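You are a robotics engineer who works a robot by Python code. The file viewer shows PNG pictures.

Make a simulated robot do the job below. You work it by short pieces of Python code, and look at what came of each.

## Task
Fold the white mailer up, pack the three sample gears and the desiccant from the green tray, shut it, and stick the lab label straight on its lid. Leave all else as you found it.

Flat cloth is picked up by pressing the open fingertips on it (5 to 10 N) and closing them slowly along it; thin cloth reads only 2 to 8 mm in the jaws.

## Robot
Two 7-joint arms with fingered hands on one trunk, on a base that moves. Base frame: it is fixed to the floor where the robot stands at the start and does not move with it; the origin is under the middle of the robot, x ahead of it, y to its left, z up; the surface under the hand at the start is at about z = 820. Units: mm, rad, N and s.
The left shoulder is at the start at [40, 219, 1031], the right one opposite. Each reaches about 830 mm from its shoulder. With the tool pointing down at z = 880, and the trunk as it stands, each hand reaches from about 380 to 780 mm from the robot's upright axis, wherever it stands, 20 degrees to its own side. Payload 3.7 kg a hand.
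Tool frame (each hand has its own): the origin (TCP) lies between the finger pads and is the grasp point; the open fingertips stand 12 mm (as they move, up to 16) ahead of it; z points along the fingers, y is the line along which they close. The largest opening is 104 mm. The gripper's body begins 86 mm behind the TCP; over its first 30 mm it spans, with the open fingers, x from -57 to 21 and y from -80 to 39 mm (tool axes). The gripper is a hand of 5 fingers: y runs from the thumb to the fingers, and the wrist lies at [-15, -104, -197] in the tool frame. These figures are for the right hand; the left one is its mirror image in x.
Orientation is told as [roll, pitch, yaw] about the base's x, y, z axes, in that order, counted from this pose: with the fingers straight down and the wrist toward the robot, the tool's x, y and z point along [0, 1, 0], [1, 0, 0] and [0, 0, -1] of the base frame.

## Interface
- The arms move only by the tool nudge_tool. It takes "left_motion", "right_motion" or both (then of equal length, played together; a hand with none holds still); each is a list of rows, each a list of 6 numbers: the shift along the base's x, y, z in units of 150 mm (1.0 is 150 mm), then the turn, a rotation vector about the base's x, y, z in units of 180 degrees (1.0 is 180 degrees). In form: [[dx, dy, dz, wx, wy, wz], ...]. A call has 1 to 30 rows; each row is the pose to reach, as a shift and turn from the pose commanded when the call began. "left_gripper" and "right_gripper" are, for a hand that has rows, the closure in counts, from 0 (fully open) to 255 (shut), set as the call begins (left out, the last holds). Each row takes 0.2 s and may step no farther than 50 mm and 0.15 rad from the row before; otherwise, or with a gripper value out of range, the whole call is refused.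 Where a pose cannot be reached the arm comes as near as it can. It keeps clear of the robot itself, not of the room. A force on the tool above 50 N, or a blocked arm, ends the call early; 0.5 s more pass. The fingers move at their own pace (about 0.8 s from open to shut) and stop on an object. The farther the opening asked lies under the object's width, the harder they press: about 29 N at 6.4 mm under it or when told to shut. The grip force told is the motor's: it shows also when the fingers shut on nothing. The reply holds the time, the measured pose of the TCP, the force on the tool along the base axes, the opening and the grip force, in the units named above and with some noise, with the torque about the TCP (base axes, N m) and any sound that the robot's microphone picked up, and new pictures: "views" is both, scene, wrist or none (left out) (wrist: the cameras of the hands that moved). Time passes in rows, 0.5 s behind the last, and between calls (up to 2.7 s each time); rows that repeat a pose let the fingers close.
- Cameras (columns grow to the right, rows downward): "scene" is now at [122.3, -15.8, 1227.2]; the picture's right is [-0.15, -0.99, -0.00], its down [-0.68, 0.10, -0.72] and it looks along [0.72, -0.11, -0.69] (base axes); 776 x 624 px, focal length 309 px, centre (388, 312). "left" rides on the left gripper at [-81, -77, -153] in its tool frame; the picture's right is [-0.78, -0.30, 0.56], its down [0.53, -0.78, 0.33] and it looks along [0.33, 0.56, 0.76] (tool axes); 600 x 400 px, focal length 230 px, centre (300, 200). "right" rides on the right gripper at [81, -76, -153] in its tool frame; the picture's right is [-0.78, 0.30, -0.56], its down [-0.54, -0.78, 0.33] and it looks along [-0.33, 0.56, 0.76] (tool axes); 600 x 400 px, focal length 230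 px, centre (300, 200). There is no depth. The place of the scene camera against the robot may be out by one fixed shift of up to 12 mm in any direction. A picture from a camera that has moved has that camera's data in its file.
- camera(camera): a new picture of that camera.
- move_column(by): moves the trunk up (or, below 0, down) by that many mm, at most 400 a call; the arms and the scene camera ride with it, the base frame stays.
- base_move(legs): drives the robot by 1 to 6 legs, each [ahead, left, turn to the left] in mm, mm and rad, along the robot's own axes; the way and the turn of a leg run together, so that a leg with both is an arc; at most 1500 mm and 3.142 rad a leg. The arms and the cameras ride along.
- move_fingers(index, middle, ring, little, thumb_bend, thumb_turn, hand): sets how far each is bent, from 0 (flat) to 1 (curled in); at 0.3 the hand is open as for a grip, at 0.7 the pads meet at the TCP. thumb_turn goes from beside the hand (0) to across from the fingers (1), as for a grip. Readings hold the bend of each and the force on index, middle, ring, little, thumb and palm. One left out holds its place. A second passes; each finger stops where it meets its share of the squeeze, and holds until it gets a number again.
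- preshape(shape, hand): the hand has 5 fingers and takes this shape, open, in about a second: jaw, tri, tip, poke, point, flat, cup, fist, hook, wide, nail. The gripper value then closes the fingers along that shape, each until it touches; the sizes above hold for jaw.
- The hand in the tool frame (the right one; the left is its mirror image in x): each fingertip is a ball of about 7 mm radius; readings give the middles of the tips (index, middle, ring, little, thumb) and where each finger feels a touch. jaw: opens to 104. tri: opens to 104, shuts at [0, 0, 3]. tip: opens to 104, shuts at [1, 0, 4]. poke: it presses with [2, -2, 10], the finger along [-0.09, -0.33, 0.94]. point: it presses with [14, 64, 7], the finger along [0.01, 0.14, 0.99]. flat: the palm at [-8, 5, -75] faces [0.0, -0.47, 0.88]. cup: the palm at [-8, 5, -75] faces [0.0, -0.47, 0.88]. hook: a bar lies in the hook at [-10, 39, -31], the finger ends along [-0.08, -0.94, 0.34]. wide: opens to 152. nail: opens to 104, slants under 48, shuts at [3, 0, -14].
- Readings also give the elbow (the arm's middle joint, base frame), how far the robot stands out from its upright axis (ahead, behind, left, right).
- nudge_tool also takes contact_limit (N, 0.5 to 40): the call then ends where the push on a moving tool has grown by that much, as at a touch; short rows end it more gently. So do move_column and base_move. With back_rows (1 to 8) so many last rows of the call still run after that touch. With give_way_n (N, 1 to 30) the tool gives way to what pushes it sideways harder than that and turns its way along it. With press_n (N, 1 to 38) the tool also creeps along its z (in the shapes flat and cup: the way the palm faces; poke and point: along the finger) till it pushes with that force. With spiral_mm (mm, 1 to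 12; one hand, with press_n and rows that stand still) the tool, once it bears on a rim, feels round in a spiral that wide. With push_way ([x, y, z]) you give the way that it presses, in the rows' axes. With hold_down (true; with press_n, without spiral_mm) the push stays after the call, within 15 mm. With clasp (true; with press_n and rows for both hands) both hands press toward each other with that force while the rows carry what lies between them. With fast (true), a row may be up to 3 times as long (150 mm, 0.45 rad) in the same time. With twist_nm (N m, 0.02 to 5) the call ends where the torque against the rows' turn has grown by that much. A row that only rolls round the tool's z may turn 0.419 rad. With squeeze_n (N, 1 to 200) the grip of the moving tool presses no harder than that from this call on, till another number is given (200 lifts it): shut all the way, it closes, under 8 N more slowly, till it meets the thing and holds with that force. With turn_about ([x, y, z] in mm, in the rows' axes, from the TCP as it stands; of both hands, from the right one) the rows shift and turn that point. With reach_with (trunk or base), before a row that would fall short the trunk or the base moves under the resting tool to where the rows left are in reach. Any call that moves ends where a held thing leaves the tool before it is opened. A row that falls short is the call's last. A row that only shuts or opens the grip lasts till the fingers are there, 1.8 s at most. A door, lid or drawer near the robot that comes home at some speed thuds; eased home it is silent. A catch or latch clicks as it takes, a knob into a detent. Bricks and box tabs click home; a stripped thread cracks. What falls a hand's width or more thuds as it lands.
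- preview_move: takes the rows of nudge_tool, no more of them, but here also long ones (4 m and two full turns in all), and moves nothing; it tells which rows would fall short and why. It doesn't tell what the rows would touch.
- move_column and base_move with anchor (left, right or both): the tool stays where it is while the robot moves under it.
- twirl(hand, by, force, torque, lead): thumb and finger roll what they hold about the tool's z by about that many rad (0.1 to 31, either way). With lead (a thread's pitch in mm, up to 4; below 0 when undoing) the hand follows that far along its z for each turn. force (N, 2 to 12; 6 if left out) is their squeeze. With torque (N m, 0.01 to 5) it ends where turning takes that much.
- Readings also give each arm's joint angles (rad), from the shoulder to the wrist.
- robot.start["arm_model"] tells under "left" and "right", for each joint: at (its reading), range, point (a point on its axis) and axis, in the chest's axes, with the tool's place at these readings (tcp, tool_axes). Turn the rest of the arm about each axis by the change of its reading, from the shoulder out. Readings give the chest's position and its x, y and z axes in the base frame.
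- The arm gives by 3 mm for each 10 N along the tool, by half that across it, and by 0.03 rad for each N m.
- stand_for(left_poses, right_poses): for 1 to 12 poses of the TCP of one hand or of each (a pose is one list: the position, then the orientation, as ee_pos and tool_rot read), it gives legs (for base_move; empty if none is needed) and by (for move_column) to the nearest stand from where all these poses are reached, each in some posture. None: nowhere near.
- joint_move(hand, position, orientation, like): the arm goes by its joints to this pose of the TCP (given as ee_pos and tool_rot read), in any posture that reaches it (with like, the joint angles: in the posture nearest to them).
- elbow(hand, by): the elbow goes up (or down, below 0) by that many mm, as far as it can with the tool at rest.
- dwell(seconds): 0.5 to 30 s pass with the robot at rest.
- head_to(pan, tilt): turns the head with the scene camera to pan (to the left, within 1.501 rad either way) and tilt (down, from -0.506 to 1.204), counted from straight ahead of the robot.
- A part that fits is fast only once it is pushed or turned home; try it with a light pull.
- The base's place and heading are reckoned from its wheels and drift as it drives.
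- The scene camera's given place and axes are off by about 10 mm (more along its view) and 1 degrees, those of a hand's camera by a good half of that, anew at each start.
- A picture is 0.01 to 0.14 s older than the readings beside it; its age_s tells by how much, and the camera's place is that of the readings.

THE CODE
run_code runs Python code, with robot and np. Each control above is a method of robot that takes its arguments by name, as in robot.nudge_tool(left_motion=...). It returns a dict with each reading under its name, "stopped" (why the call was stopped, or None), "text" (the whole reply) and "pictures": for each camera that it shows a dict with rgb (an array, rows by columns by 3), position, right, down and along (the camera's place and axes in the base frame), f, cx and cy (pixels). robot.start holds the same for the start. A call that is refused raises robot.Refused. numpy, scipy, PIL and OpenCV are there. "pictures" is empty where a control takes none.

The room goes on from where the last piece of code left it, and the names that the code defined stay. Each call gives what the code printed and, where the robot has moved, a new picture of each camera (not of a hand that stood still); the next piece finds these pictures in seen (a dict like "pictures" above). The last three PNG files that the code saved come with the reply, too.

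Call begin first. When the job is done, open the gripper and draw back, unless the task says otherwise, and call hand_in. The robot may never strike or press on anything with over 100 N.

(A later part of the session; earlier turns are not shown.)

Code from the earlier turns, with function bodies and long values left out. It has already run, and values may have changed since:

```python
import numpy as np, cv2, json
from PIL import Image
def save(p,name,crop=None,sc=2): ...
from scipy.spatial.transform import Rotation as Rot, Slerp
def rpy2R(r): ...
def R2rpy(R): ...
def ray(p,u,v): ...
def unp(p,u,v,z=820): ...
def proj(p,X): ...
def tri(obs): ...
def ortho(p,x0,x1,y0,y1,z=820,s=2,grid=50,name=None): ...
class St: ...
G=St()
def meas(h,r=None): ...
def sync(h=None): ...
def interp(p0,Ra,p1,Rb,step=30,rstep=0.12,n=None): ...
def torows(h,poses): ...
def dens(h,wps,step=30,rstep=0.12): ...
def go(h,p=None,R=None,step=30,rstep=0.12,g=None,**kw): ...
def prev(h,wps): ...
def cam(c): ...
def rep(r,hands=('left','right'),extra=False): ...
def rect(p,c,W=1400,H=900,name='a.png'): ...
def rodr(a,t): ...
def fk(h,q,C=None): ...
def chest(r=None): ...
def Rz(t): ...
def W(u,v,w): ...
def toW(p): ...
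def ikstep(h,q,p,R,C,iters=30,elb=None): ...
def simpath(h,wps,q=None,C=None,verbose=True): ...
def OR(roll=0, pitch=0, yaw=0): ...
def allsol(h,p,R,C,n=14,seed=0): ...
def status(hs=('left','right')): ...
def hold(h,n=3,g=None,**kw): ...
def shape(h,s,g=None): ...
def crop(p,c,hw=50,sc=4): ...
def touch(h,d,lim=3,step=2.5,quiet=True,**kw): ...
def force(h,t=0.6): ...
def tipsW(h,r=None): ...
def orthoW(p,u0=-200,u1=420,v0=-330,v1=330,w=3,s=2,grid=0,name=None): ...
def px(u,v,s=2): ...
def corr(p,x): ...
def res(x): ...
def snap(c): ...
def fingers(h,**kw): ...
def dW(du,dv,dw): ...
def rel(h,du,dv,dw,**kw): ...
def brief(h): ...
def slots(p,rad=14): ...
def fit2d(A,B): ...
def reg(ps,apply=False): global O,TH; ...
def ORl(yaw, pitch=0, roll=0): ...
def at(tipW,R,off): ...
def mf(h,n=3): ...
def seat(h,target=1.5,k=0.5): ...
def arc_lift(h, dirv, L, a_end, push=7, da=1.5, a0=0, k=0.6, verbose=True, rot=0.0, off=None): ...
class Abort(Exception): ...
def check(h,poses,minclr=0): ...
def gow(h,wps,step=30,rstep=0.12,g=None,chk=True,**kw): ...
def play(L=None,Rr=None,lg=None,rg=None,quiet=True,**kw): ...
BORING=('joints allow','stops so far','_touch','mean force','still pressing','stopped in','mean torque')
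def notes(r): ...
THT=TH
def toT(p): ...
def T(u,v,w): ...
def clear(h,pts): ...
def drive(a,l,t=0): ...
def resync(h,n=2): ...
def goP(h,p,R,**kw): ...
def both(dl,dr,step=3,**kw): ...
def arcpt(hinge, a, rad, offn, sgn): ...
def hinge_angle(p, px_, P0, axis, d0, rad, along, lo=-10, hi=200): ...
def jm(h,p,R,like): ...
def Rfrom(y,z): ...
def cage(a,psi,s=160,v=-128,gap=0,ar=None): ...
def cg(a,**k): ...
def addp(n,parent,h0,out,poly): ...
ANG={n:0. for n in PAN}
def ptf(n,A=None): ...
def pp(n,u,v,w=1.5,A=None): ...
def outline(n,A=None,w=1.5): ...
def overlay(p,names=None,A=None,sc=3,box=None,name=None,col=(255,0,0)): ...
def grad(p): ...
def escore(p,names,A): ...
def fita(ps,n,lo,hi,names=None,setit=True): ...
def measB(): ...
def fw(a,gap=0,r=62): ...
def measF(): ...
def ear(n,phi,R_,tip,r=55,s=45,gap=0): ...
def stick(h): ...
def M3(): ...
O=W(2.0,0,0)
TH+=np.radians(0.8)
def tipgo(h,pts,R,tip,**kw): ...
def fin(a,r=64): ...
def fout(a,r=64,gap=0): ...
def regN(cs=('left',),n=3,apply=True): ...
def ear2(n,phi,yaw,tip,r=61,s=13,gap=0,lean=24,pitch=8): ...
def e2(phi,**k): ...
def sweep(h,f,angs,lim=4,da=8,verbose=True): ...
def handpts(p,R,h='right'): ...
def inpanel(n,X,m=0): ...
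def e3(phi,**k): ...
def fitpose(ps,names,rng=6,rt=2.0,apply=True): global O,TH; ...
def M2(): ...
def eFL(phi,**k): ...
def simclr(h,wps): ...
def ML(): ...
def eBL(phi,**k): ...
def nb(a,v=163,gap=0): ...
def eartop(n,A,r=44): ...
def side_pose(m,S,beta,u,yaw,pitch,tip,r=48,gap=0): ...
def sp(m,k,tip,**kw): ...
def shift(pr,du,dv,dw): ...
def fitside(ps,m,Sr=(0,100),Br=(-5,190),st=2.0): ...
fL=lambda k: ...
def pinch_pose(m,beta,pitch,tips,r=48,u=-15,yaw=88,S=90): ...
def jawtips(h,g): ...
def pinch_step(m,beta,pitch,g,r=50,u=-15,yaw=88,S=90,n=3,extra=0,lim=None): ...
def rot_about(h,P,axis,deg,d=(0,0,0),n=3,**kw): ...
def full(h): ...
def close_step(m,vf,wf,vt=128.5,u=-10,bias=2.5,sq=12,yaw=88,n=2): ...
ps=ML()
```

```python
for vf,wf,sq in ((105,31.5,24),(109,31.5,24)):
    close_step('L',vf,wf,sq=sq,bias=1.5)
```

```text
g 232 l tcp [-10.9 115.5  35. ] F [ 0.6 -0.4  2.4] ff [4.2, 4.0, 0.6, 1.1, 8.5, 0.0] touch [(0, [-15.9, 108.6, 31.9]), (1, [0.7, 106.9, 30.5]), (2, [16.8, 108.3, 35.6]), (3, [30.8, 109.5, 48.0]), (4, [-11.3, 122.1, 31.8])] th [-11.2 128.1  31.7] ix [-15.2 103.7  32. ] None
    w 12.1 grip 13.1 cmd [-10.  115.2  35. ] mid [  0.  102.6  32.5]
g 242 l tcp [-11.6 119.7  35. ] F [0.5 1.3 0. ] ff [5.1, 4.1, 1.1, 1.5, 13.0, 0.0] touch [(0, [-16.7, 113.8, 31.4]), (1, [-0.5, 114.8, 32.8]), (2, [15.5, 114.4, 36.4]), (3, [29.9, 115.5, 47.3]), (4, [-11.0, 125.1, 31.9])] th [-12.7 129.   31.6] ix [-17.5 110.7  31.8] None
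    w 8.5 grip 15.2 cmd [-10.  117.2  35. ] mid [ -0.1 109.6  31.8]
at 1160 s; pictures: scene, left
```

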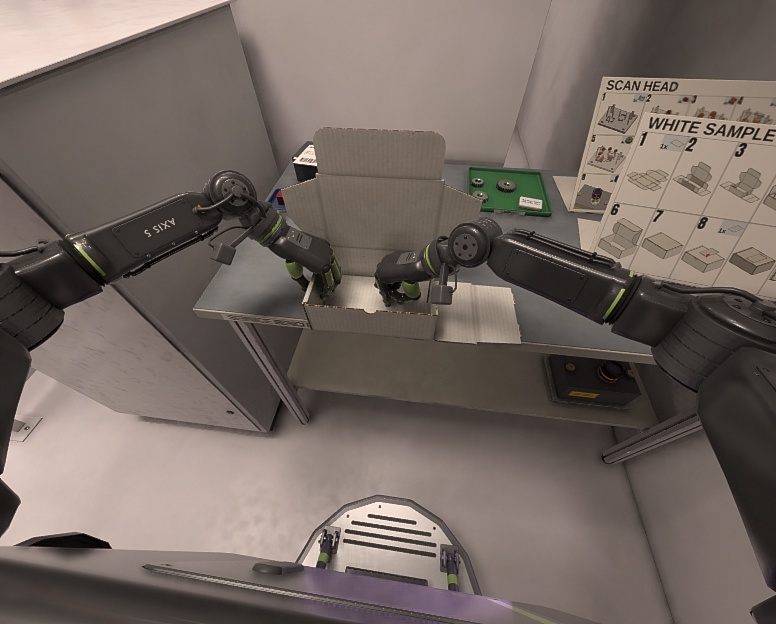

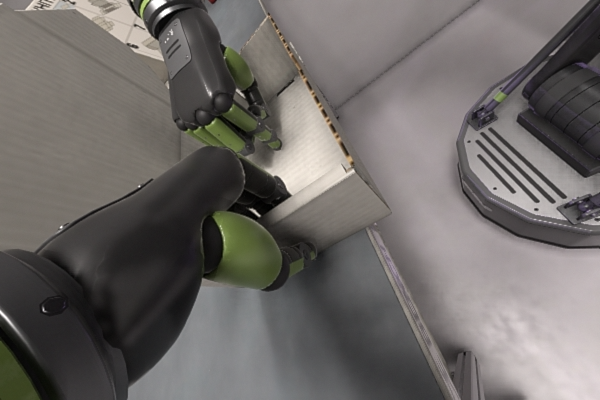

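```python
LOG=[]
def notes(r):
    LOG.append(r['text'])
    for k in r:
        if k not in robot.start and not any(b in k for b in BORING): print('   ***',k,r[k])
    for ln in r['text'].split('\n'):
        if any(w in ln for w in('click','thud','crack','sound','heard')): print('   SOUND',ln)
rel('left',0,-2,-2,step=1,g=250,squeeze_n=20);mf('left');full('left')
rel('left',0,-1.5,-1,step=1);mf('left');full('left')
rel('left',0,2.5,2,step=1);mf('left');full('left')
for g in (228,215):
    hold('left',4,g);mf('left');full('left')
```

```text
l tcp [-10.8 116.3  34.7] F [-0.   4.2  2.8] ff [6.2, 4.7, 1.6, 1.3, 18.1, 0.1] touch [(0, [-17.0, 111.9, 31.4]), (1, [0.9, 112.3, 32.6]), (2, [16.9, 112.1, 34.9]), (3, [32.2, 112.6, 47.9]), (4, [-10.9, 122.3, 31.5])] th [-11.9 125.7  31.2] ix [-16.6 107.6  31.3] None
    w 6.8 grip 19.8 cmd [-10.  115.2  33. ] mid [  1.1 108.1  32.2]
l tcp [-10.6 115.9  34.7] F [-1.   6.   3.6] ff [5.6, 4.5, 1.7, 1.0, 18.4, 0.0] touch [(0, [-16.8, 112.5, 32.9]), (1, [0.6, 112.3, 30.9]), (2, [16.8, 111.3, 36.3]), (3, [32.5, 112.6, 47.4]), (4, [-10.6, 122.3, 30.9])] th [-10.6 127.2  31.1] ix [-16.5 107.3  31.3] None
    w 6.2 grip 19.3 cmd [-10.  113.8  32. ] mid [  1.2 107.7  32.2]
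l tcp [-10.7 116.4  34.9] F [0.1 3.2 1.2] ff [5.3, 4.6, 2.3, 1.1, 16.6, 0.0] touch [(0, [-16.3, 112.0, 31.3]), (1, [0.1, 112.2, 32.3]), (2, [16.8, 112.0, 35.0]), (3, [32.5, 112.6, 48.2]), (4, [-11.3, 122.1, 31.7])] th [-10.7 127.   32.2] ix [-16.5 107.8  31.5] None
    w 6.6 grip 18.8 cmd [-10.  116.3  34. ] mid [  0.6 107.7  30.5]
   *** heard click, click
   SOUND heard: click, click
l tcp [-10.6 115.   33.4] F [0.6 0.3 0.3] ff [1.3, 0.0, 0.1, 0.0, 2.0, 0.1] touch [(0, [-16.3, 110.9, 30.4]), (4, [-10.6, 122.4, 30.5])] th [-10.7 127.1  30.5] ix [-16.2 106.1  31.2] None
    w 10.5 grip 0.1 cmd [-10.  116.3  34. ] mid [  0.6 104.2  29.4]
l tcp [-10.7 114.8  33.5] F [-0.   0.1 -0.2] ff [0.0, 0.0, 0.1, 0.1, 0.0, 0.0] touch [] th [-11.3 130.9  30.9] ix [-17.1  99.1  28.9] None
    w 17.9 grip 0.0 cmd [-10.  116.3  34. ] mid [  1.4 101.   29.3]
at 1170 s; pictures: scene, left
```

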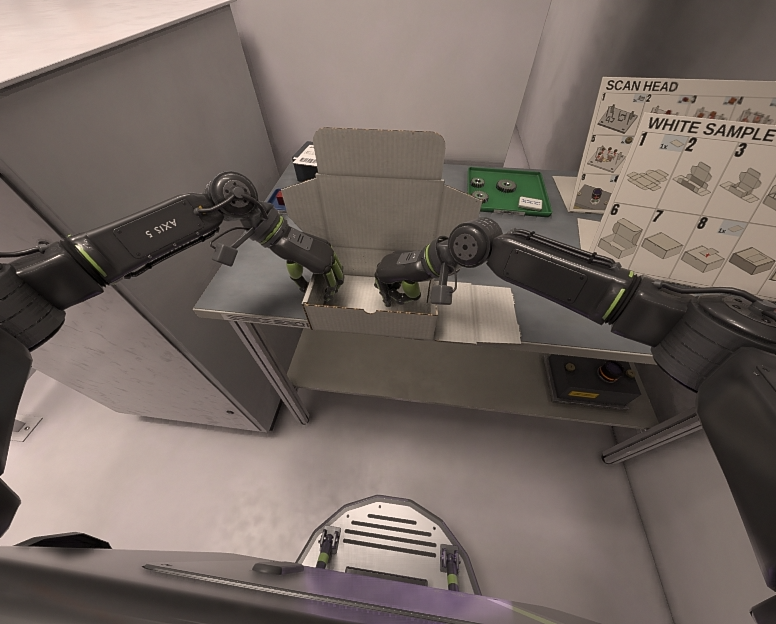

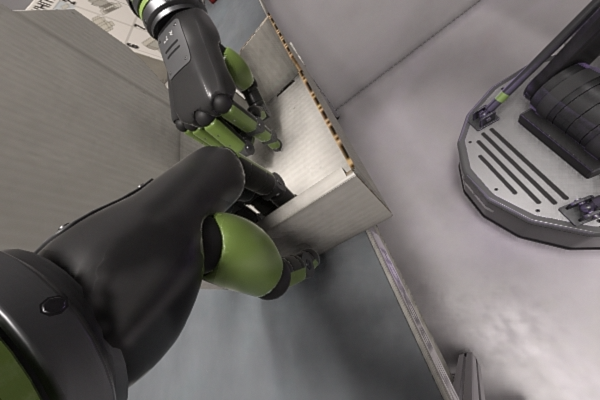

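```python
ANG.update({'SL':90.,'sL':90.,'IL':90.})
rel('right',0,0,20,step=4);resync('right')
gow('right',[(G.cmd['right'][0]+dW(0,0,95),None),(W(-60,-230,140),ORl(45,-15))],step=20)
hold('left',4,236,squeeze_n=14);mf('left');full('left')
rot_about('left',toW(G.cmd['left'][0]),(0,0,1),-3.0,n=8);mf('left');full('left')
hold('left',4,200);
TH-=np.radians(3);O=O+dW(-6,0,0)
rel('left',0,0,80,step=10)
gow('left',[(W(-30,130,140),ORl(-70,-5))],step=15)
shape('right','jaw',0)
ps=M3();fitpose([ps[0],ps[2]],['SR','IR','F','tuck','wL','wR'],rng=8,rt=2);print('box in table frame',toT(O),np.degrees(TH-THT))
fita(ps,'B',70,100,['wL','tuck','wR']);fita(ps,'F',75,100);fita(ps,'BeR',70,120);fita(ps,'FeR',70,120)
Image.fromarray(np.hstack([overlay(ps[2],None,sc=2,box=(100,0,500,400)),overlay(ps[0],None,sc=2.6667,box=(240,100,540,400))])[:800]).save('a.png')
```

```text
l tcp [-11.7 116.6  32.7] F [ 0.2 -0.4  0.5] ff [2.3, 1.1, 0.7, 0.0, 3.6, 0.0] touch [(0, [-17.3, 110.9, 28.7]), (1, [-1.1, 111.5, 29.0]), (2, [16.4, 112.5, 32.8]), (4, [-11.4, 121.1, 29.6])] th [-11.3 127.7  30.2] ix [-16.7 107.   28.4] None
    w 8.0 grip 3.6 cmd [-10.  116.3  34. ] mid [ -0.6 106.4  29.1]
l tcp [-11.8 116.6  32.3] F [-0.1 -0.4  0.7] ff [0.8, 0.8, 0.4, 0.0, 1.6, 0.0] touch [(0, [-18.3, 111.7, 28.0]), (1, [-0.3, 112.0, 28.3]), (2, [14.8, 112.4, 32.5]), (4, [-12.2, 121.6, 30.3])] th [-11.1 128.5  29.5] ix [-17.8 105.5  28.4] None
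    w 6.7 grip 0.7 cmd [-10.  116.3  34. ] mid [ -0.8 106.   27.8]
right jaw 0 w 97.8 tips [[6.7, 54.8, 3.6], [-11.5, 57.9, 4.4], [-26.4, 57.8, -0.8], [-43.0, 56.6, -19.4], [0.1, -59.9, 2.0]] bend [0.32, 0.3, 0.3, 0.31, 0.33, 0.97]
pose [10.25  0.5   5.  ] gain 3.39
box in table frame [-188.13   -0.89    0.  ] 3.4875202280582296
B 88.0 peak/med 4.00
F 87.5 peak/med 2.34
BeR 100.5 peak/med 1.92
FeR 93.5 peak/med 1.75
at 1190 s; pictures: scene, right, left, a.png
```

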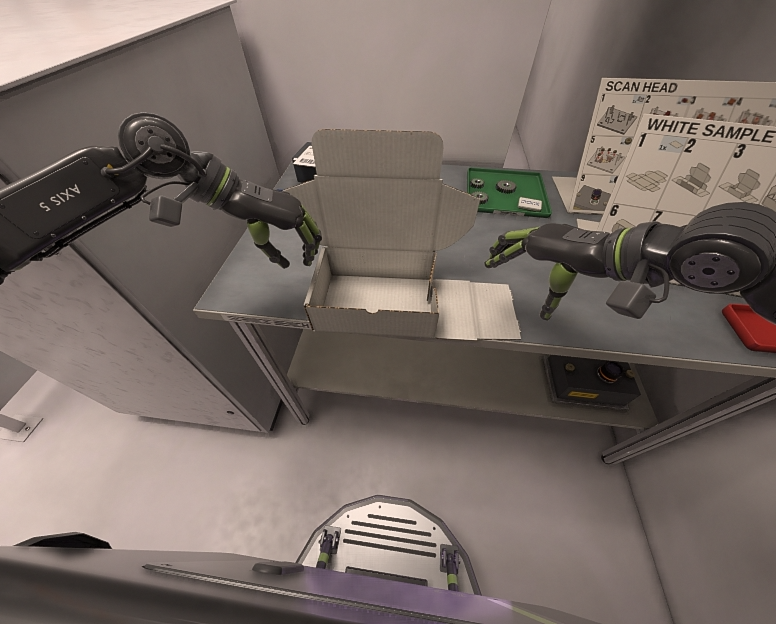

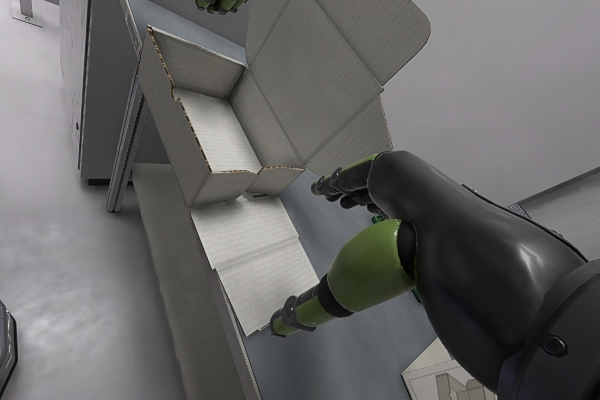

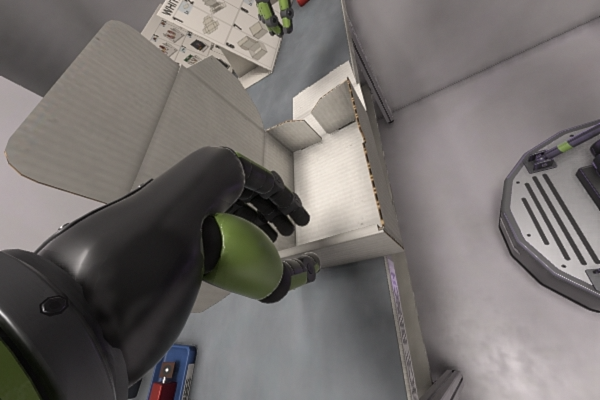

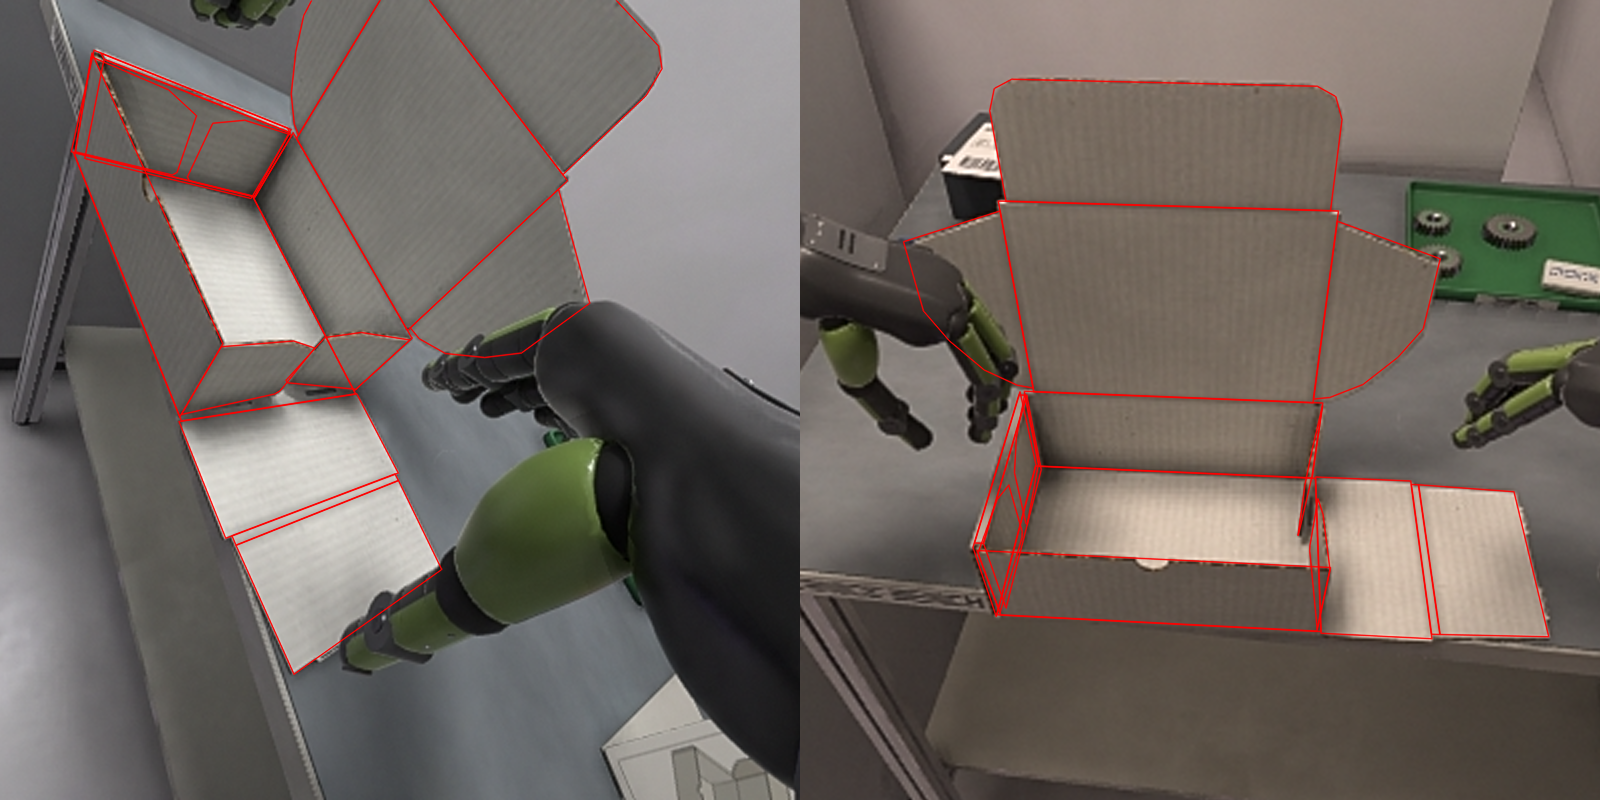

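```python
gow('right',[(W(-60,-300,150),ORl(35,-15))])
shape('left','point');hold('left',8);tl=np.array(G.r['left_fingertips'][0])
Rq=ORl(-80,6)
X=pp('BeR',76.5+45,-(114.5+60),3+6.5);X2=pp('BeR',76.5+45,-(114.5+60),3+6.5,{**ANG,'BeR':89});print(X,X2)
simclr('left',[(at((0,-60,130),Rq,tl),Rq),(at(X+[0,12,0],Rq,tl),Rq)])
tipgo('left',[(0,20,130),(5,-70,120)],Rq,tl,step=20);resync('left')
tipgo('left',[X+[-5,10,0]],Rq,tl,step=10,contact_limit=3);brief('left')
tipgo('left',[X2+[-5,0,0]],Rq,tl,step=2,contact_limit=3);mf('left');brief('left')
tipgo('left',[X+[-15,18,0]],Rq,tl,step=4)
ps=M2();fita(ps,'BeR',80,120)
Rq2=Rot.from_rotvec(dW(0,1,0)*np.radians(14)).as_matrix()@ORl(-88,6)
gow('left',[(at((-55,-88,18),Rq2,tl),Rq2)],step=6,rstep=0.05,contact_limit=3);brief('left');print(tipsW('left'));status(['left'])
```

```text
left point None w 0.0 tips [[-14.1, 65.8, -2.8], [9.8, -7.6, -54.7], [25.0, -9.9, -60.1], [37.8, -10.7, -61.9], [-18.8, 33.0, -26.7]] bend [0.26, 0.98, 0.98, 0.96, 0.97, 0.58]
[ 20.57 -95.7   48.48] [  17.98 -107.55   48.57]
 err 0 clr 72 q=[ 1.46  0.55 -1.32  1.45 -1.45  1.26  2.67] elbow=[-182.  310.  295.] wrist=[  3.  88. 344.] [('wL', 127), ('lid', 15)]
 err 0 clr 100 q=[ 1.34  0.44 -1.38  1.29 -1.52  1.14  2.58] elbow=[-176.  279.  257.] wrist=[ 24.  64. 262.] [('wL', 84), ('lid', 4)]
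l tcp [ 19.1 -26.3  54.8] F [-0.2 -0.2 -0.1] ff [0.1, 0.0, 0.1, 0.1, 0.1, 0.4] touch [] th [  6.9 -61.5  78.3] ix [ 16.2 -89.3  47.9] None
l tcp [ 15.  -45.1  54.4] F [-0.1 -0.  -0.2] ff [0.1, 0.0, 0.0, 0.0, 0.0, 0.1] touch [] th [  2.8 -80.3  78. ] ix [  12.1 -108.1   47.7] None
BeR 91.0 peak/med 2.24
l tcp [-43.4 -26.5  20.1] F [-0.6 -0.4 -0.1] ff [0.0, 0.1, 0.0, 0.0, 0.0, 0.1] touch [] th [-53.8 -59.7  47.2] ix [-56.  -88.6  16.5] None
[[-55.96 -88.56  16.52]
 [-19.68 -25.48  73.48]
 [ -4.05 -23.87  75.12]
 [  9.06 -22.12  77.01]
 [-53.84 -59.7   47.18]]
left tcp [-43.4 -26.5  20.1] rpy [-14.3   6.2 -89.4] elbow [-182.  272.  230.] wrist [ 19.  57. 222.] clr 126 q [ 1.25  0.42 -1.35  1.27 -1.36  1.28  2.48]
at 1213 s; pictures: scene, right, left
```

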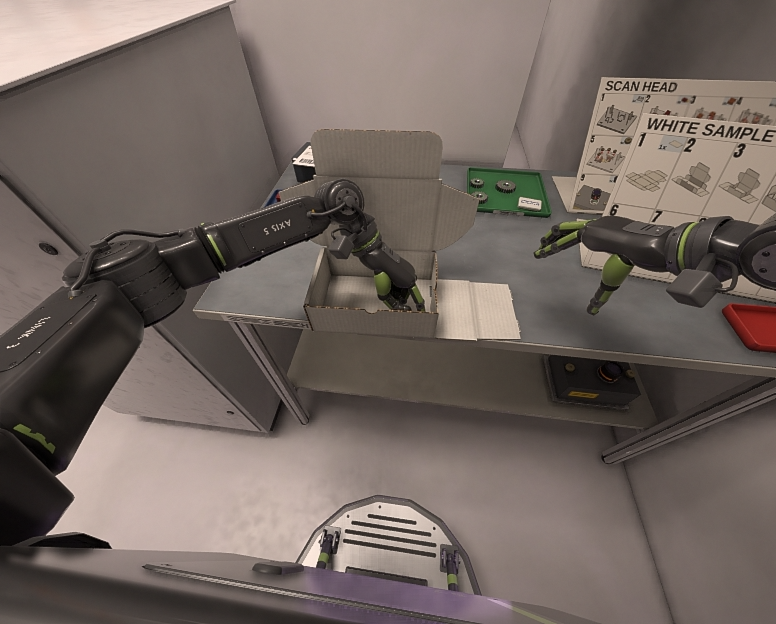

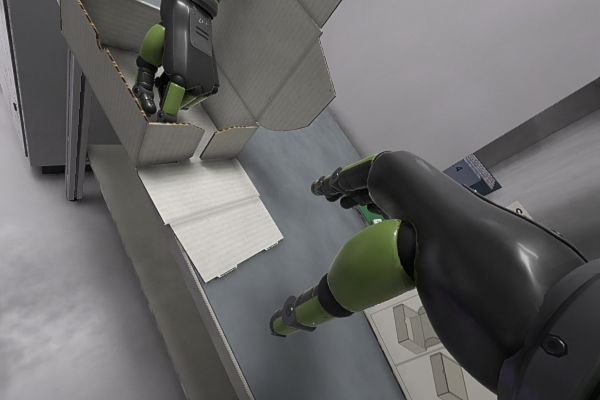

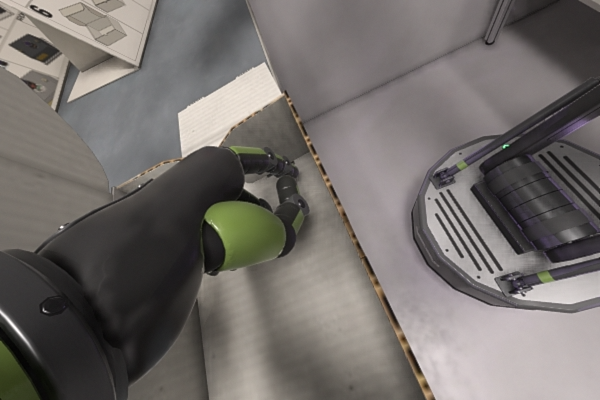

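```python
gow('left',[(at((-85,-88,17),Rq2,tl),Rq2)],step=2,contact_limit=4);mf('left');brief('left')
gow('left',[(at((-60,-80,20),Rq2,tl),Rq2)],step=5)
O=O+dW(-11,0,0);TH-=np.radians(4)
ps=M2();fitpose(ps,['SR','IR','F','tuck','wR'],rng=8,rt=3);print('box in table frame',toT(O),np.degrees(TH-THT))
fita(ps,'B',70,100,['wL','tuck','wR']);fita(ps,'F',75,100);fita(ps,'BeR',70,120);fita(ps,'FeR',70,120)
orthoW(ps[0],-120,0,-330,400,w=0,s=2,grid=20,name='a.png');overlay(ps[1],['F','FeR','BeR','SR','IR','B'],sc=3,name='b.png');
```

```text
l tcp [-73.1 -26.8  20.2] F [0.3 0.1 0.2] ff [0.1, 0.0, 0.0, 0.0, 0.1, 0.0] touch [] th [-83.5 -59.9  47.3] ix [-85.5 -88.8  16.6] None
pose [ 2.  -1.5  1.8] gain 1.83
box in table frame [-197.12   -3.07    0.  ] 1.2875202280582294
B 88.0 peak/med 4.81
F 88.0 peak/med 2.39
BeR 93.5 peak/med 2.09
FeR 94.5 peak/med 1.66
at 1222 s; pictures: scene, left, a.png, b.png
```

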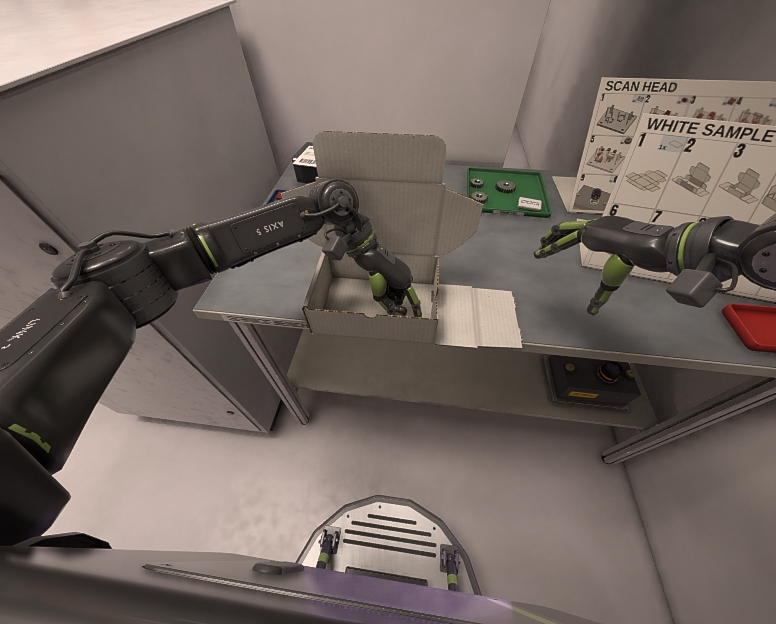

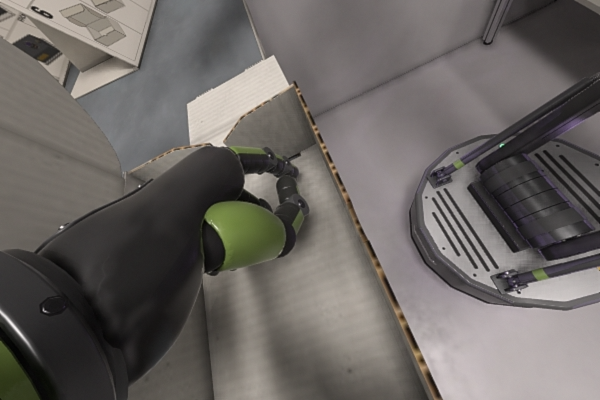

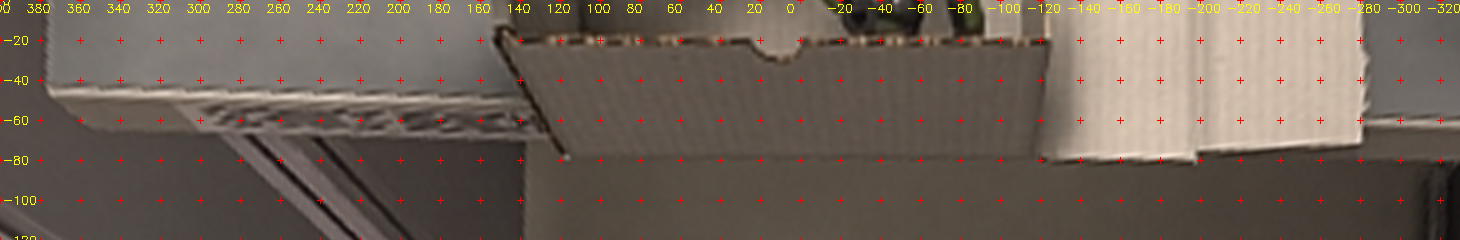

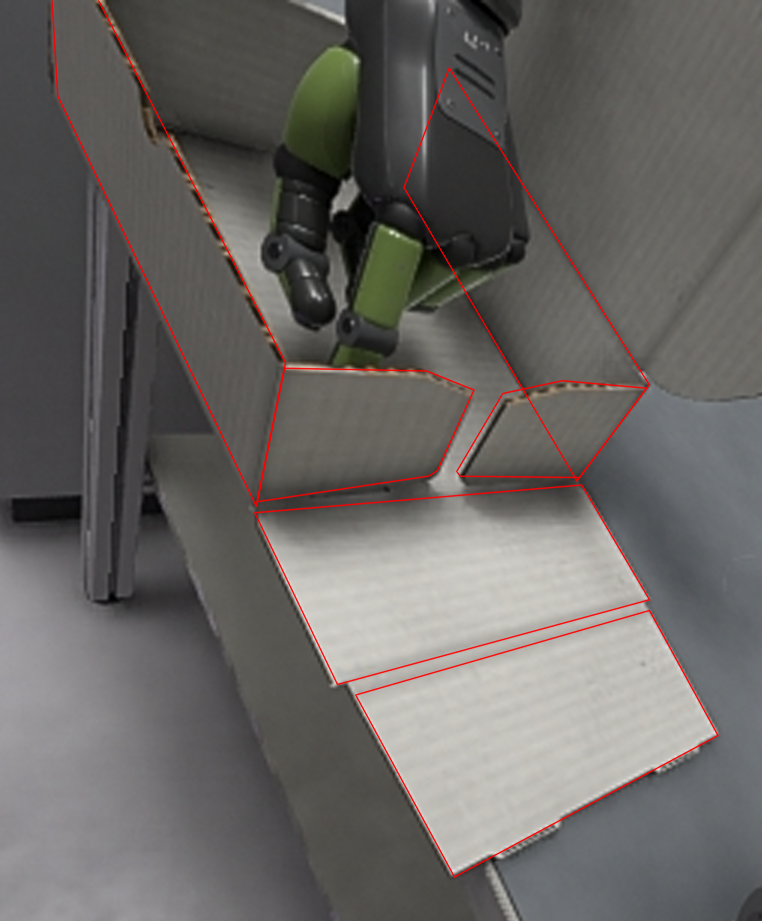

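```python
gow('left',[(at((-76.5,-88,17),Rq2,tl),Rq2)],step=2,contact_limit=4);mf('left');brief('left')
gow('left',[(at((-50,-70,30),Rq2,tl),Rq2),(at((-20,-30,110),ORl(-75,-4),tl),ORl(-75,-4))],step=10)
O=O+dW(-5,0,0);TH-=np.radians(1.2)
shape('left','poke');hold('left',8);tpl=np.array(G.r['left_fingertips'][0]);print(G.r['left_fingertips'])
ps=M2();fitpose(ps,['SR','IR','F','tuck','wR'],rng=6,rt=2);print('box in table frame',toT(O),np.degrees(TH-THT))
orthoW(ps[0],-120,0,-330,400,w=0,s=2,grid=20,name='a.png')
LH=ORl(-75,-6)
tipgo('left',[(-8,25,110)],LH,tpl);resync('left');tipgo('left',[(-8,25,17)],LH,tpl,step=10,contact_limit=4);brief('left')
touch('left',(0,0,-12),3,1);hold('left',12,press_n=12,hold_down=True,push_way=[0,0,-1]);brief('left');status()
TJR=np.array(G.r['right_fingertips']);print(TJR)
pre=[shift(sp('R',0,TJR[0]),-40,20,110),shift(sp('R',0,TJR[0]),-35,0,-12),shift(sp('R',0,TJR[0]),0,0,-12)]
simclr('right',pre+[sp('R',k,TJR[0]) for k in range(8)])
```

```text
l tcp [-65.9 -26.8  20.3] F [0.9 0.2 0.2] ff [0.2, 0.0, 0.1, 0.0, 0.2, 0.0] touch [] th [-74.7 -61.4  46.7] ix [-75.9 -89.3  16.7] None
left poke None w 0.0 tips [[-1.9, 4.2, 3.8], [8.8, -4.2, -42.6], [24.6, -7.2, -52.1], [37.3, -7.7, -56.9], [-11.7, -0.6, -37.0]] bend [0.69, 0.91, 0.93, 0.93, 1.0, 0.92]
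[[-3.1, -0.5, 2.3], [9.4, -4.5, -46.0], [24.1, -6.8, -55.4], [36.4, -8.6, -61.8], [-6.3, -2.8, -41.1]]
pose [ 1.5  -0.75  0.6 ] gain 1.26
box in table frame [-200.62   -3.93    0.  ] 0.6875202280582294
l tcp [-4.8 25.5 19. ] F [-0.2  0.6 -0.4] ff [0.1, 0.1, 0.1, 0.0, 0.1, 0.0] touch [] th [-12.7  30.7  59.6] ix [-7.9 25.  16.7] None
l tcp [-4.1 25.2 14.2] F [-1.6  0.5 10.8] ff [11.9, 0.0, 0.1, 0.0, 0.1, 0.0] touch [(0, [-7.6, 20.2, 3.5])] th [-12.1  30.6  54.7] ix [-5.5 24.8 10.9] None
left tcp [-4.1 25.2 14.2] rpy [  0.1  -6.4 -75.2] elbow [-235.  350.  216.] wrist [-23. 151. 199.] clr 98 q [ 1.12  0.72 -1.3   1.56 -1.47  0.89  2.48]
right tcp [ -32.7 -300.9  150.4] rpy [ -0.1 -15.1  37.9] elbow [-377. -580.  302.] wrist [-144. -406.  315.] clr 272 q [ 1.34  1.3  -1.32  2.04  1.46 -0.71  0.08]
[[  6.7  54.8   3.6]
 [-11.5  57.9   4.4]
 [-26.4  57.8  -0.8]
 [-43.   56.6 -19.4]
 [  0.1 -59.9   2. ]]
 err 10 clr 237 q=[ 0.41  0.99 -1.52  2.39 -1.16 -1.46  1.72] elbow=[-404. -536.  147.] wrist=[-361. -252.   88.] [('wR', 192), ('lid', 216)]
 err 0 clr 246 q=[ 0.33  0.9  -1.58  1.95 -1.32 -1.42  2.07] elbow=[-411. -516.  119.] wrist=[-356. -272.  -34.] [('wR', 231), ('lid', 240)]
 err 0 clr 211 q=[ 0.39  0.87 -1.54  1.9  -1.26 -1.35  2.08] elbow=[-396. -511.  118.] wrist=[-321. -272.  -34.] [('wR', 205), ('lid', 216)]
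 err 0 clr 211 q=[ 0.4   0.89 -1.54  1.95 -1.25 -1.35  2.05] elbow=[-396. -515.  123.] wrist=[-321. -272.  -22.] [('wR', 199), ('lid', 211)]
 err 0 clr 204 q=[ 0.47  1.04 -1.55  2.06 -1.26 -1.2   2.09] elbow=[-399. -544.  162.] wrist=[-313. -305.   14.] [('wR', 181), ('lid', 198)]
 err 0 clr 185 q=[ 0.6   1.2  -1.55  2.13 -1.36 -0.9   2.27] elbow=[-405. -569.  209.] wrist=[-289. -348.   55.] [('wR', 159), ('lid', 182)]
 err 0 clr 149 q=[ 0.86  1.29 -1.51  2.09 -1.79 -0.39  2.87] elbow=[-398. -580.  251.] wrist=[-221. -385.  121.] [('wR', 139), ('lid', 157)]
 err 0 clr 154 q=[ 1.02  1.2  -1.43  2.1  -1.67  0.01  2.88] elbow=[-365. -570.  253.] wrist=[-175. -358.  183.] [('wR', 108), ('lid', 125)]
 err 0 clr 172 q=[ 1.23  1.06 -1.44  2.01 -1.51  0.37  2.82] elbow=[-316. -548.  264.] wrist=[-127. -326.  237.] [('wR', 75), ('lid', 105)]
 err 0 clr 191 q=[ 1.25  0.85 -1.36  1.73 -1.14  0.7   2.36] elbow=[-267. -509.  253.] wrist=[ -57. -305.  249.] [('wR', 49), ('lid', 58)]
 err 0 clr 164 q=[ 1.19  0.67 -1.3   1.44 -0.98  0.94  2.  ] elbow=[-235. -465.  228.] wrist=[  -1. -289.  219.] [('wR', 32), ('lid', 32)]
at 1248 s; pictures: scene, left, a.png
```

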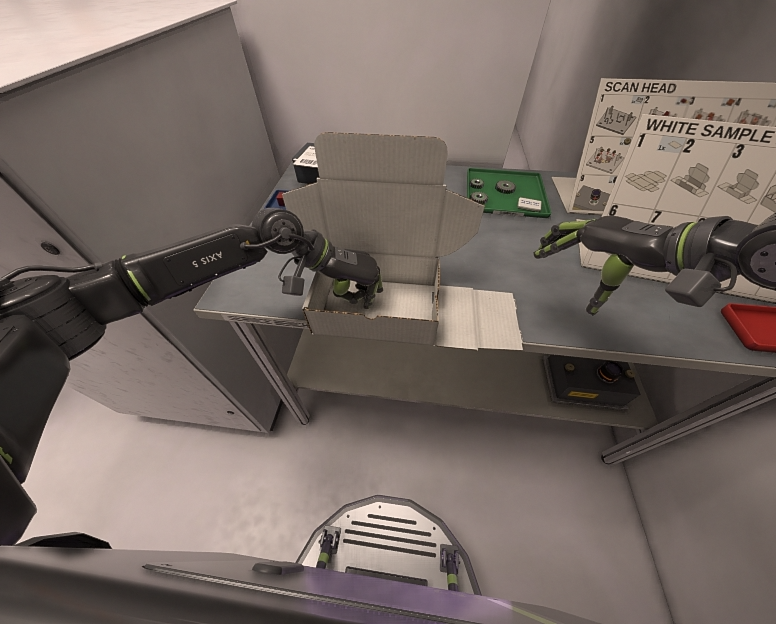

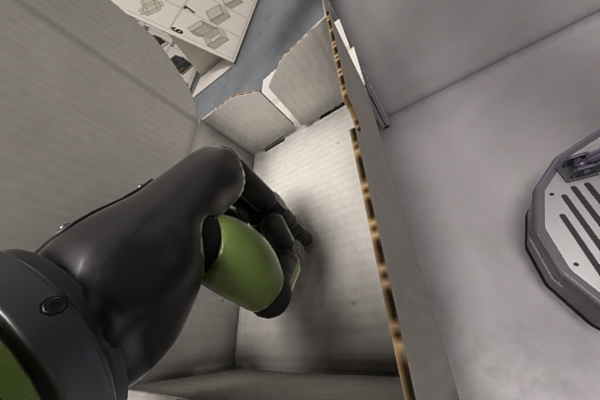

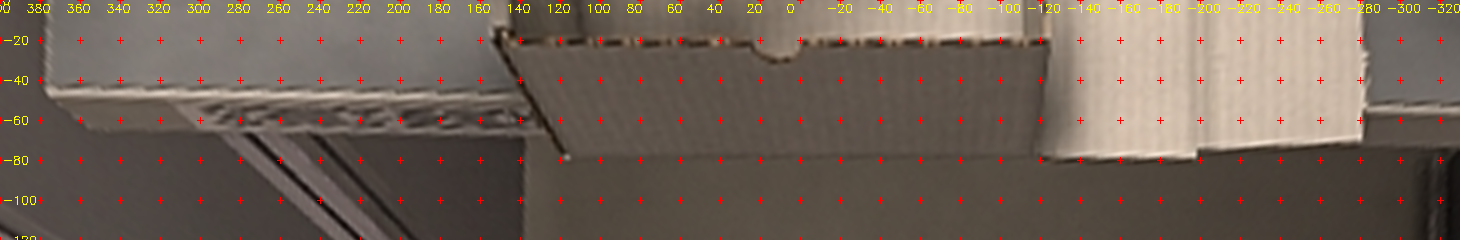

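```python
import inspect
hold('right',2)
status()
print({k:v for k,v in G.r.items() if 'tip' in k or 'finger' in k})
```

```text
left tcp [-4.3 25.7 14.5] rpy [  0.1  -6.4 -75.2] elbow [-239.  351.  218.] wrist [-23. 151. 199.] clr 98 q [ 1.12  0.72 -1.3   1.56 -1.47  0.89  2.48]
right tcp [ -30.6 -300.5  150.6] rpy [ -0.1 -15.1  37.9] elbow [-377. -583.  302.] wrist [-143. -405.  315.] clr 271 q [ 1.34  1.3  -1.32  2.03  1.46 -0.71  0.08]
{'left_finger forces': [12.5, 0.1, 0.0, 0.0, 0.1, 0.1], 'left_fingertips': [[-2.9, 1.1, 3.0], [9.4, -4.5, -46.0], [24.1, -6.8, -55.4], [36.4, -8.6, -61.8], [-6.3, -2.8, -41.1]], 'right_finger forces': [0.0, 0.0, 0.0, 0.0, 0.0, 0.1], 'right_fingertips': [[6.7, 54.8, 3.6], [-11.5, 57.9, 4.4], [-26.4, 57.8, -0.8], [-43.0, 56.6, -19.4], [0.1, -59.9, 2.0]]}
at 1252 s; pictures: scene
```

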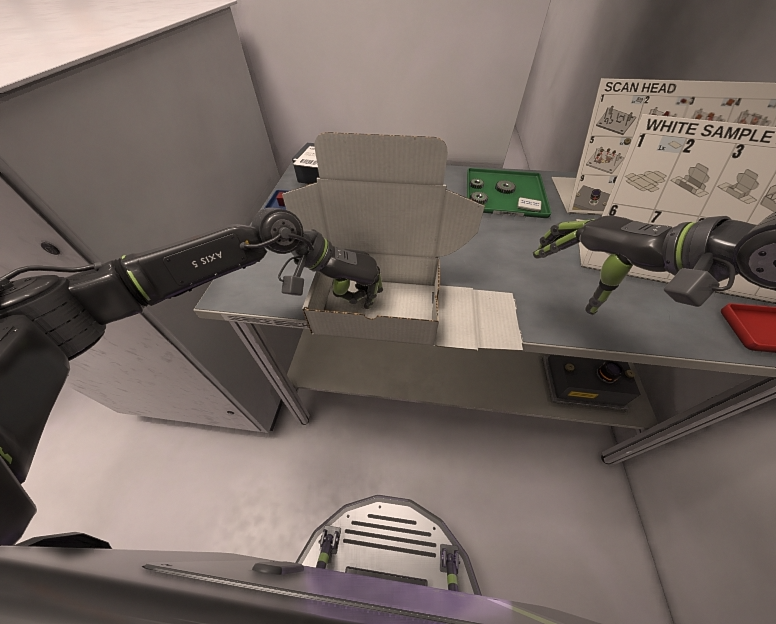

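```python
TJR=np.array(G.r['right_fingertips'])
ps=[snap('scene'),snap('right')]
overlay(ps[0],name='a.png',sc=4);overlay(ps[1],names=['SR','IR','base','F','lid','wR'],name='b.png',sc=2)
p0=sp('R',0,TJR[0])
print(toW(p0[0]))
pre=[shift(p0,-15,-40,110),shift(p0,-35,0,60),shift(p0,-35,0,-12),shift(p0,0,0,-12)]
simclr('right',pre+[sp('R',k,TJR[0]) for k in range(8)])
```

```text
[ -99.38 -256.7   -49.82]
 err 0 clr 233 q=[ 0.43  1.2  -1.44  2.35 -1.12 -1.31  1.93] elbow=[-423. -569.  200.] wrist=[-336. -312.   88.] [('wR', 195), ('lid', 237)]
 err 0 clr 241 q=[ 0.35  1.01 -1.51  2.22 -1.24 -1.4   1.9 ] elbow=[-416. -538.  146.] wrist=[-356. -272.   38.] [('wR', 204), ('lid', 224)]
 err 0 clr 246 q=[ 0.3   0.9  -1.54  1.95 -1.33 -1.4   2.06] elbow=[-416. -516.  117.] wrist=[-356. -272.  -34.] [('wR', 231), ('lid', 240)]
 err 0 clr 211 q=[ 0.36  0.87 -1.51  1.9  -1.27 -1.33  2.07] elbow=[-401. -511.  116.] wrist=[-321. -272.  -34.] [('wR', 205), ('lid', 216)]
 err 0 clr 211 q=[ 0.37  0.89 -1.5   1.95 -1.25 -1.33  2.04] elbow=[-401. -515.  121.] wrist=[-321. -272.  -22.] [('wR', 199), ('lid', 211)]
 err 0 clr 204 q=[ 0.44  1.04 -1.51  2.06 -1.26 -1.18  2.09] elbow=[-403. -544.  160.] wrist=[-313. -305.   14.] [('wR', 181), ('lid', 198)]
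 err 0 clr 185 q=[ 0.57  1.2  -1.51  2.13 -1.36 -0.89  2.27] elbow=[-408. -568.  207.] wrist=[-289. -348.   55.] [('wR', 159), ('lid', 182)]
 err 0 clr 149 q=[ 0.83  1.29 -1.48  2.09 -1.8  -0.38  2.88] elbow=[-400. -580.  249.] wrist=[-221. -385.  121.] [('wR', 139), ('lid', 157)]
 err 0 clr 154 q=[ 1.    1.2  -1.41  2.1  -1.7   0.01  2.9 ] elbow=[-366. -570.  252.] wrist=[-176. -357.  183.] [('wR', 108), ('lid', 125)]
 err 0 clr 172 q=[ 1.23  1.05 -1.44  2.01 -1.5   0.37  2.82] elbow=[-316. -548.  265.] wrist=[-127. -326.  237.] [('wR', 75), ('lid', 105)]
 err 0 clr 191 q=[ 1.25  0.85 -1.36  1.73 -1.14  0.7   2.36] elbow=[-267. -509.  253.] wrist=[ -57. -305.  249.] [('wR', 49), ('lid', 58)]
 err 0 clr 164 q=[ 1.19  0.67 -1.3   1.44 -0.98  0.94  2.  ] elbow=[-236. -465.  228.] wrist=[  -1. -289.  219.] [('wR', 32), ('lid', 32)]
at 1254 s; pictures: a.png, b.png
```

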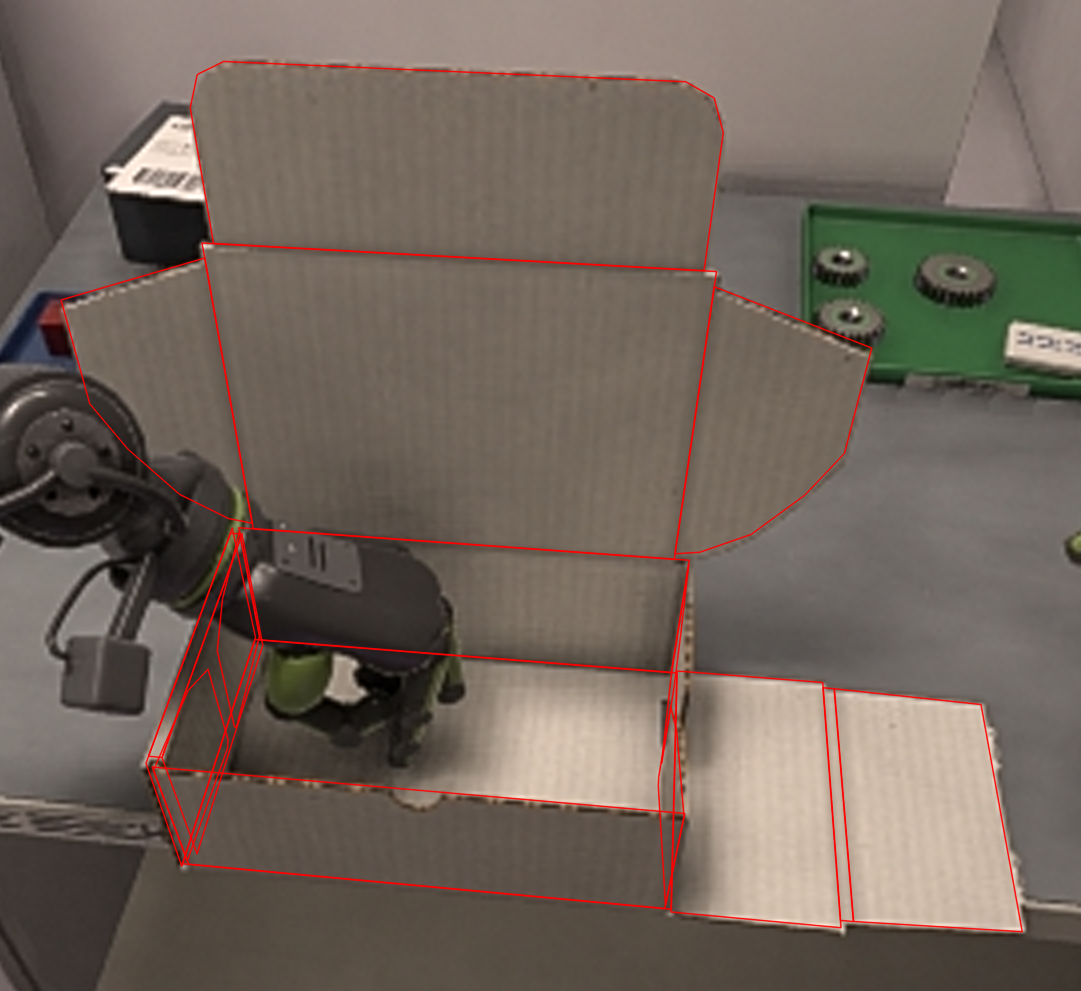

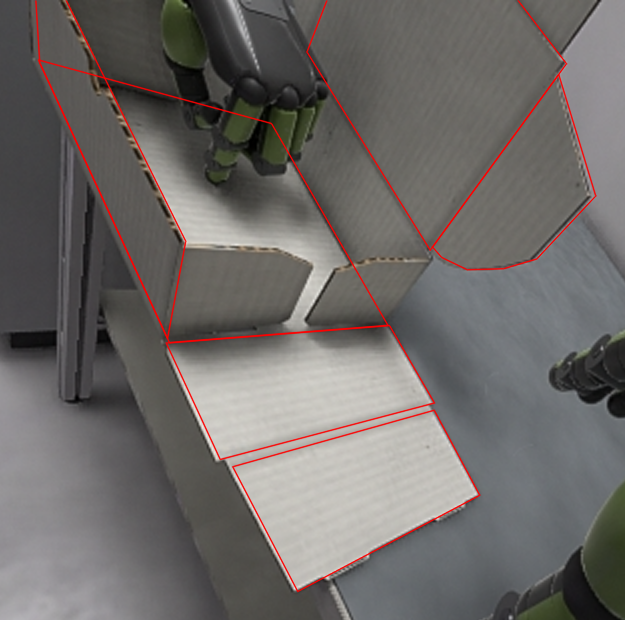

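```python
gow('right',pre[:2]);status(['right'])
gow('right',pre[2:3],step=12);resync('right');status(['right']);brief('right')
print(np.array(G.r['right_fingertips']))
ps=[snap('scene'),snap('right')]
overlay(ps[0],name='a.png',sc=3,box=[280,200,700,450]);overlay(ps[1],names=['SR','IR','base','F','lid','wR'],name='b.png',sc=2,box=[0,0,600,400])
```

```text
right tcp [-134.1 -258.5   10.8] rpy [ -0.2 -55.5  -0. ] elbow [-440. -535.  137.] wrist [-357. -273.   39.] clr 250 q [ 0.2   1.   -1.34  2.22 -1.28 -1.33  1.87]
right tcp [-133.4 -257.5  -61.6] rpy [ -0.1 -55.1   0. ] elbow [-435. -516.  112.] wrist [-355. -272.  -32.] clr 245 q [ 0.19  0.89 -1.39  1.96 -1.37 -1.32  2.04]
r tcp [-133.4 -257.5  -61.6] F [ 0.3 -0.3  0.3] ff [0.1, 0.0, 0.0, 0.0, 0.1, 0.0] touch [] th [-166.  -257.4 -111.8] ix [ -99.  -250.8  -18.7] None
[[  6.7  54.8   3.6]
 [-11.5  57.9   4.4]
 [-26.4  57.8  -0.8]
 [-43.   56.6 -19.4]
 [  0.1 -59.9   2. ]]
at 1261 s; pictures: scene, right, a.png, b.png
```

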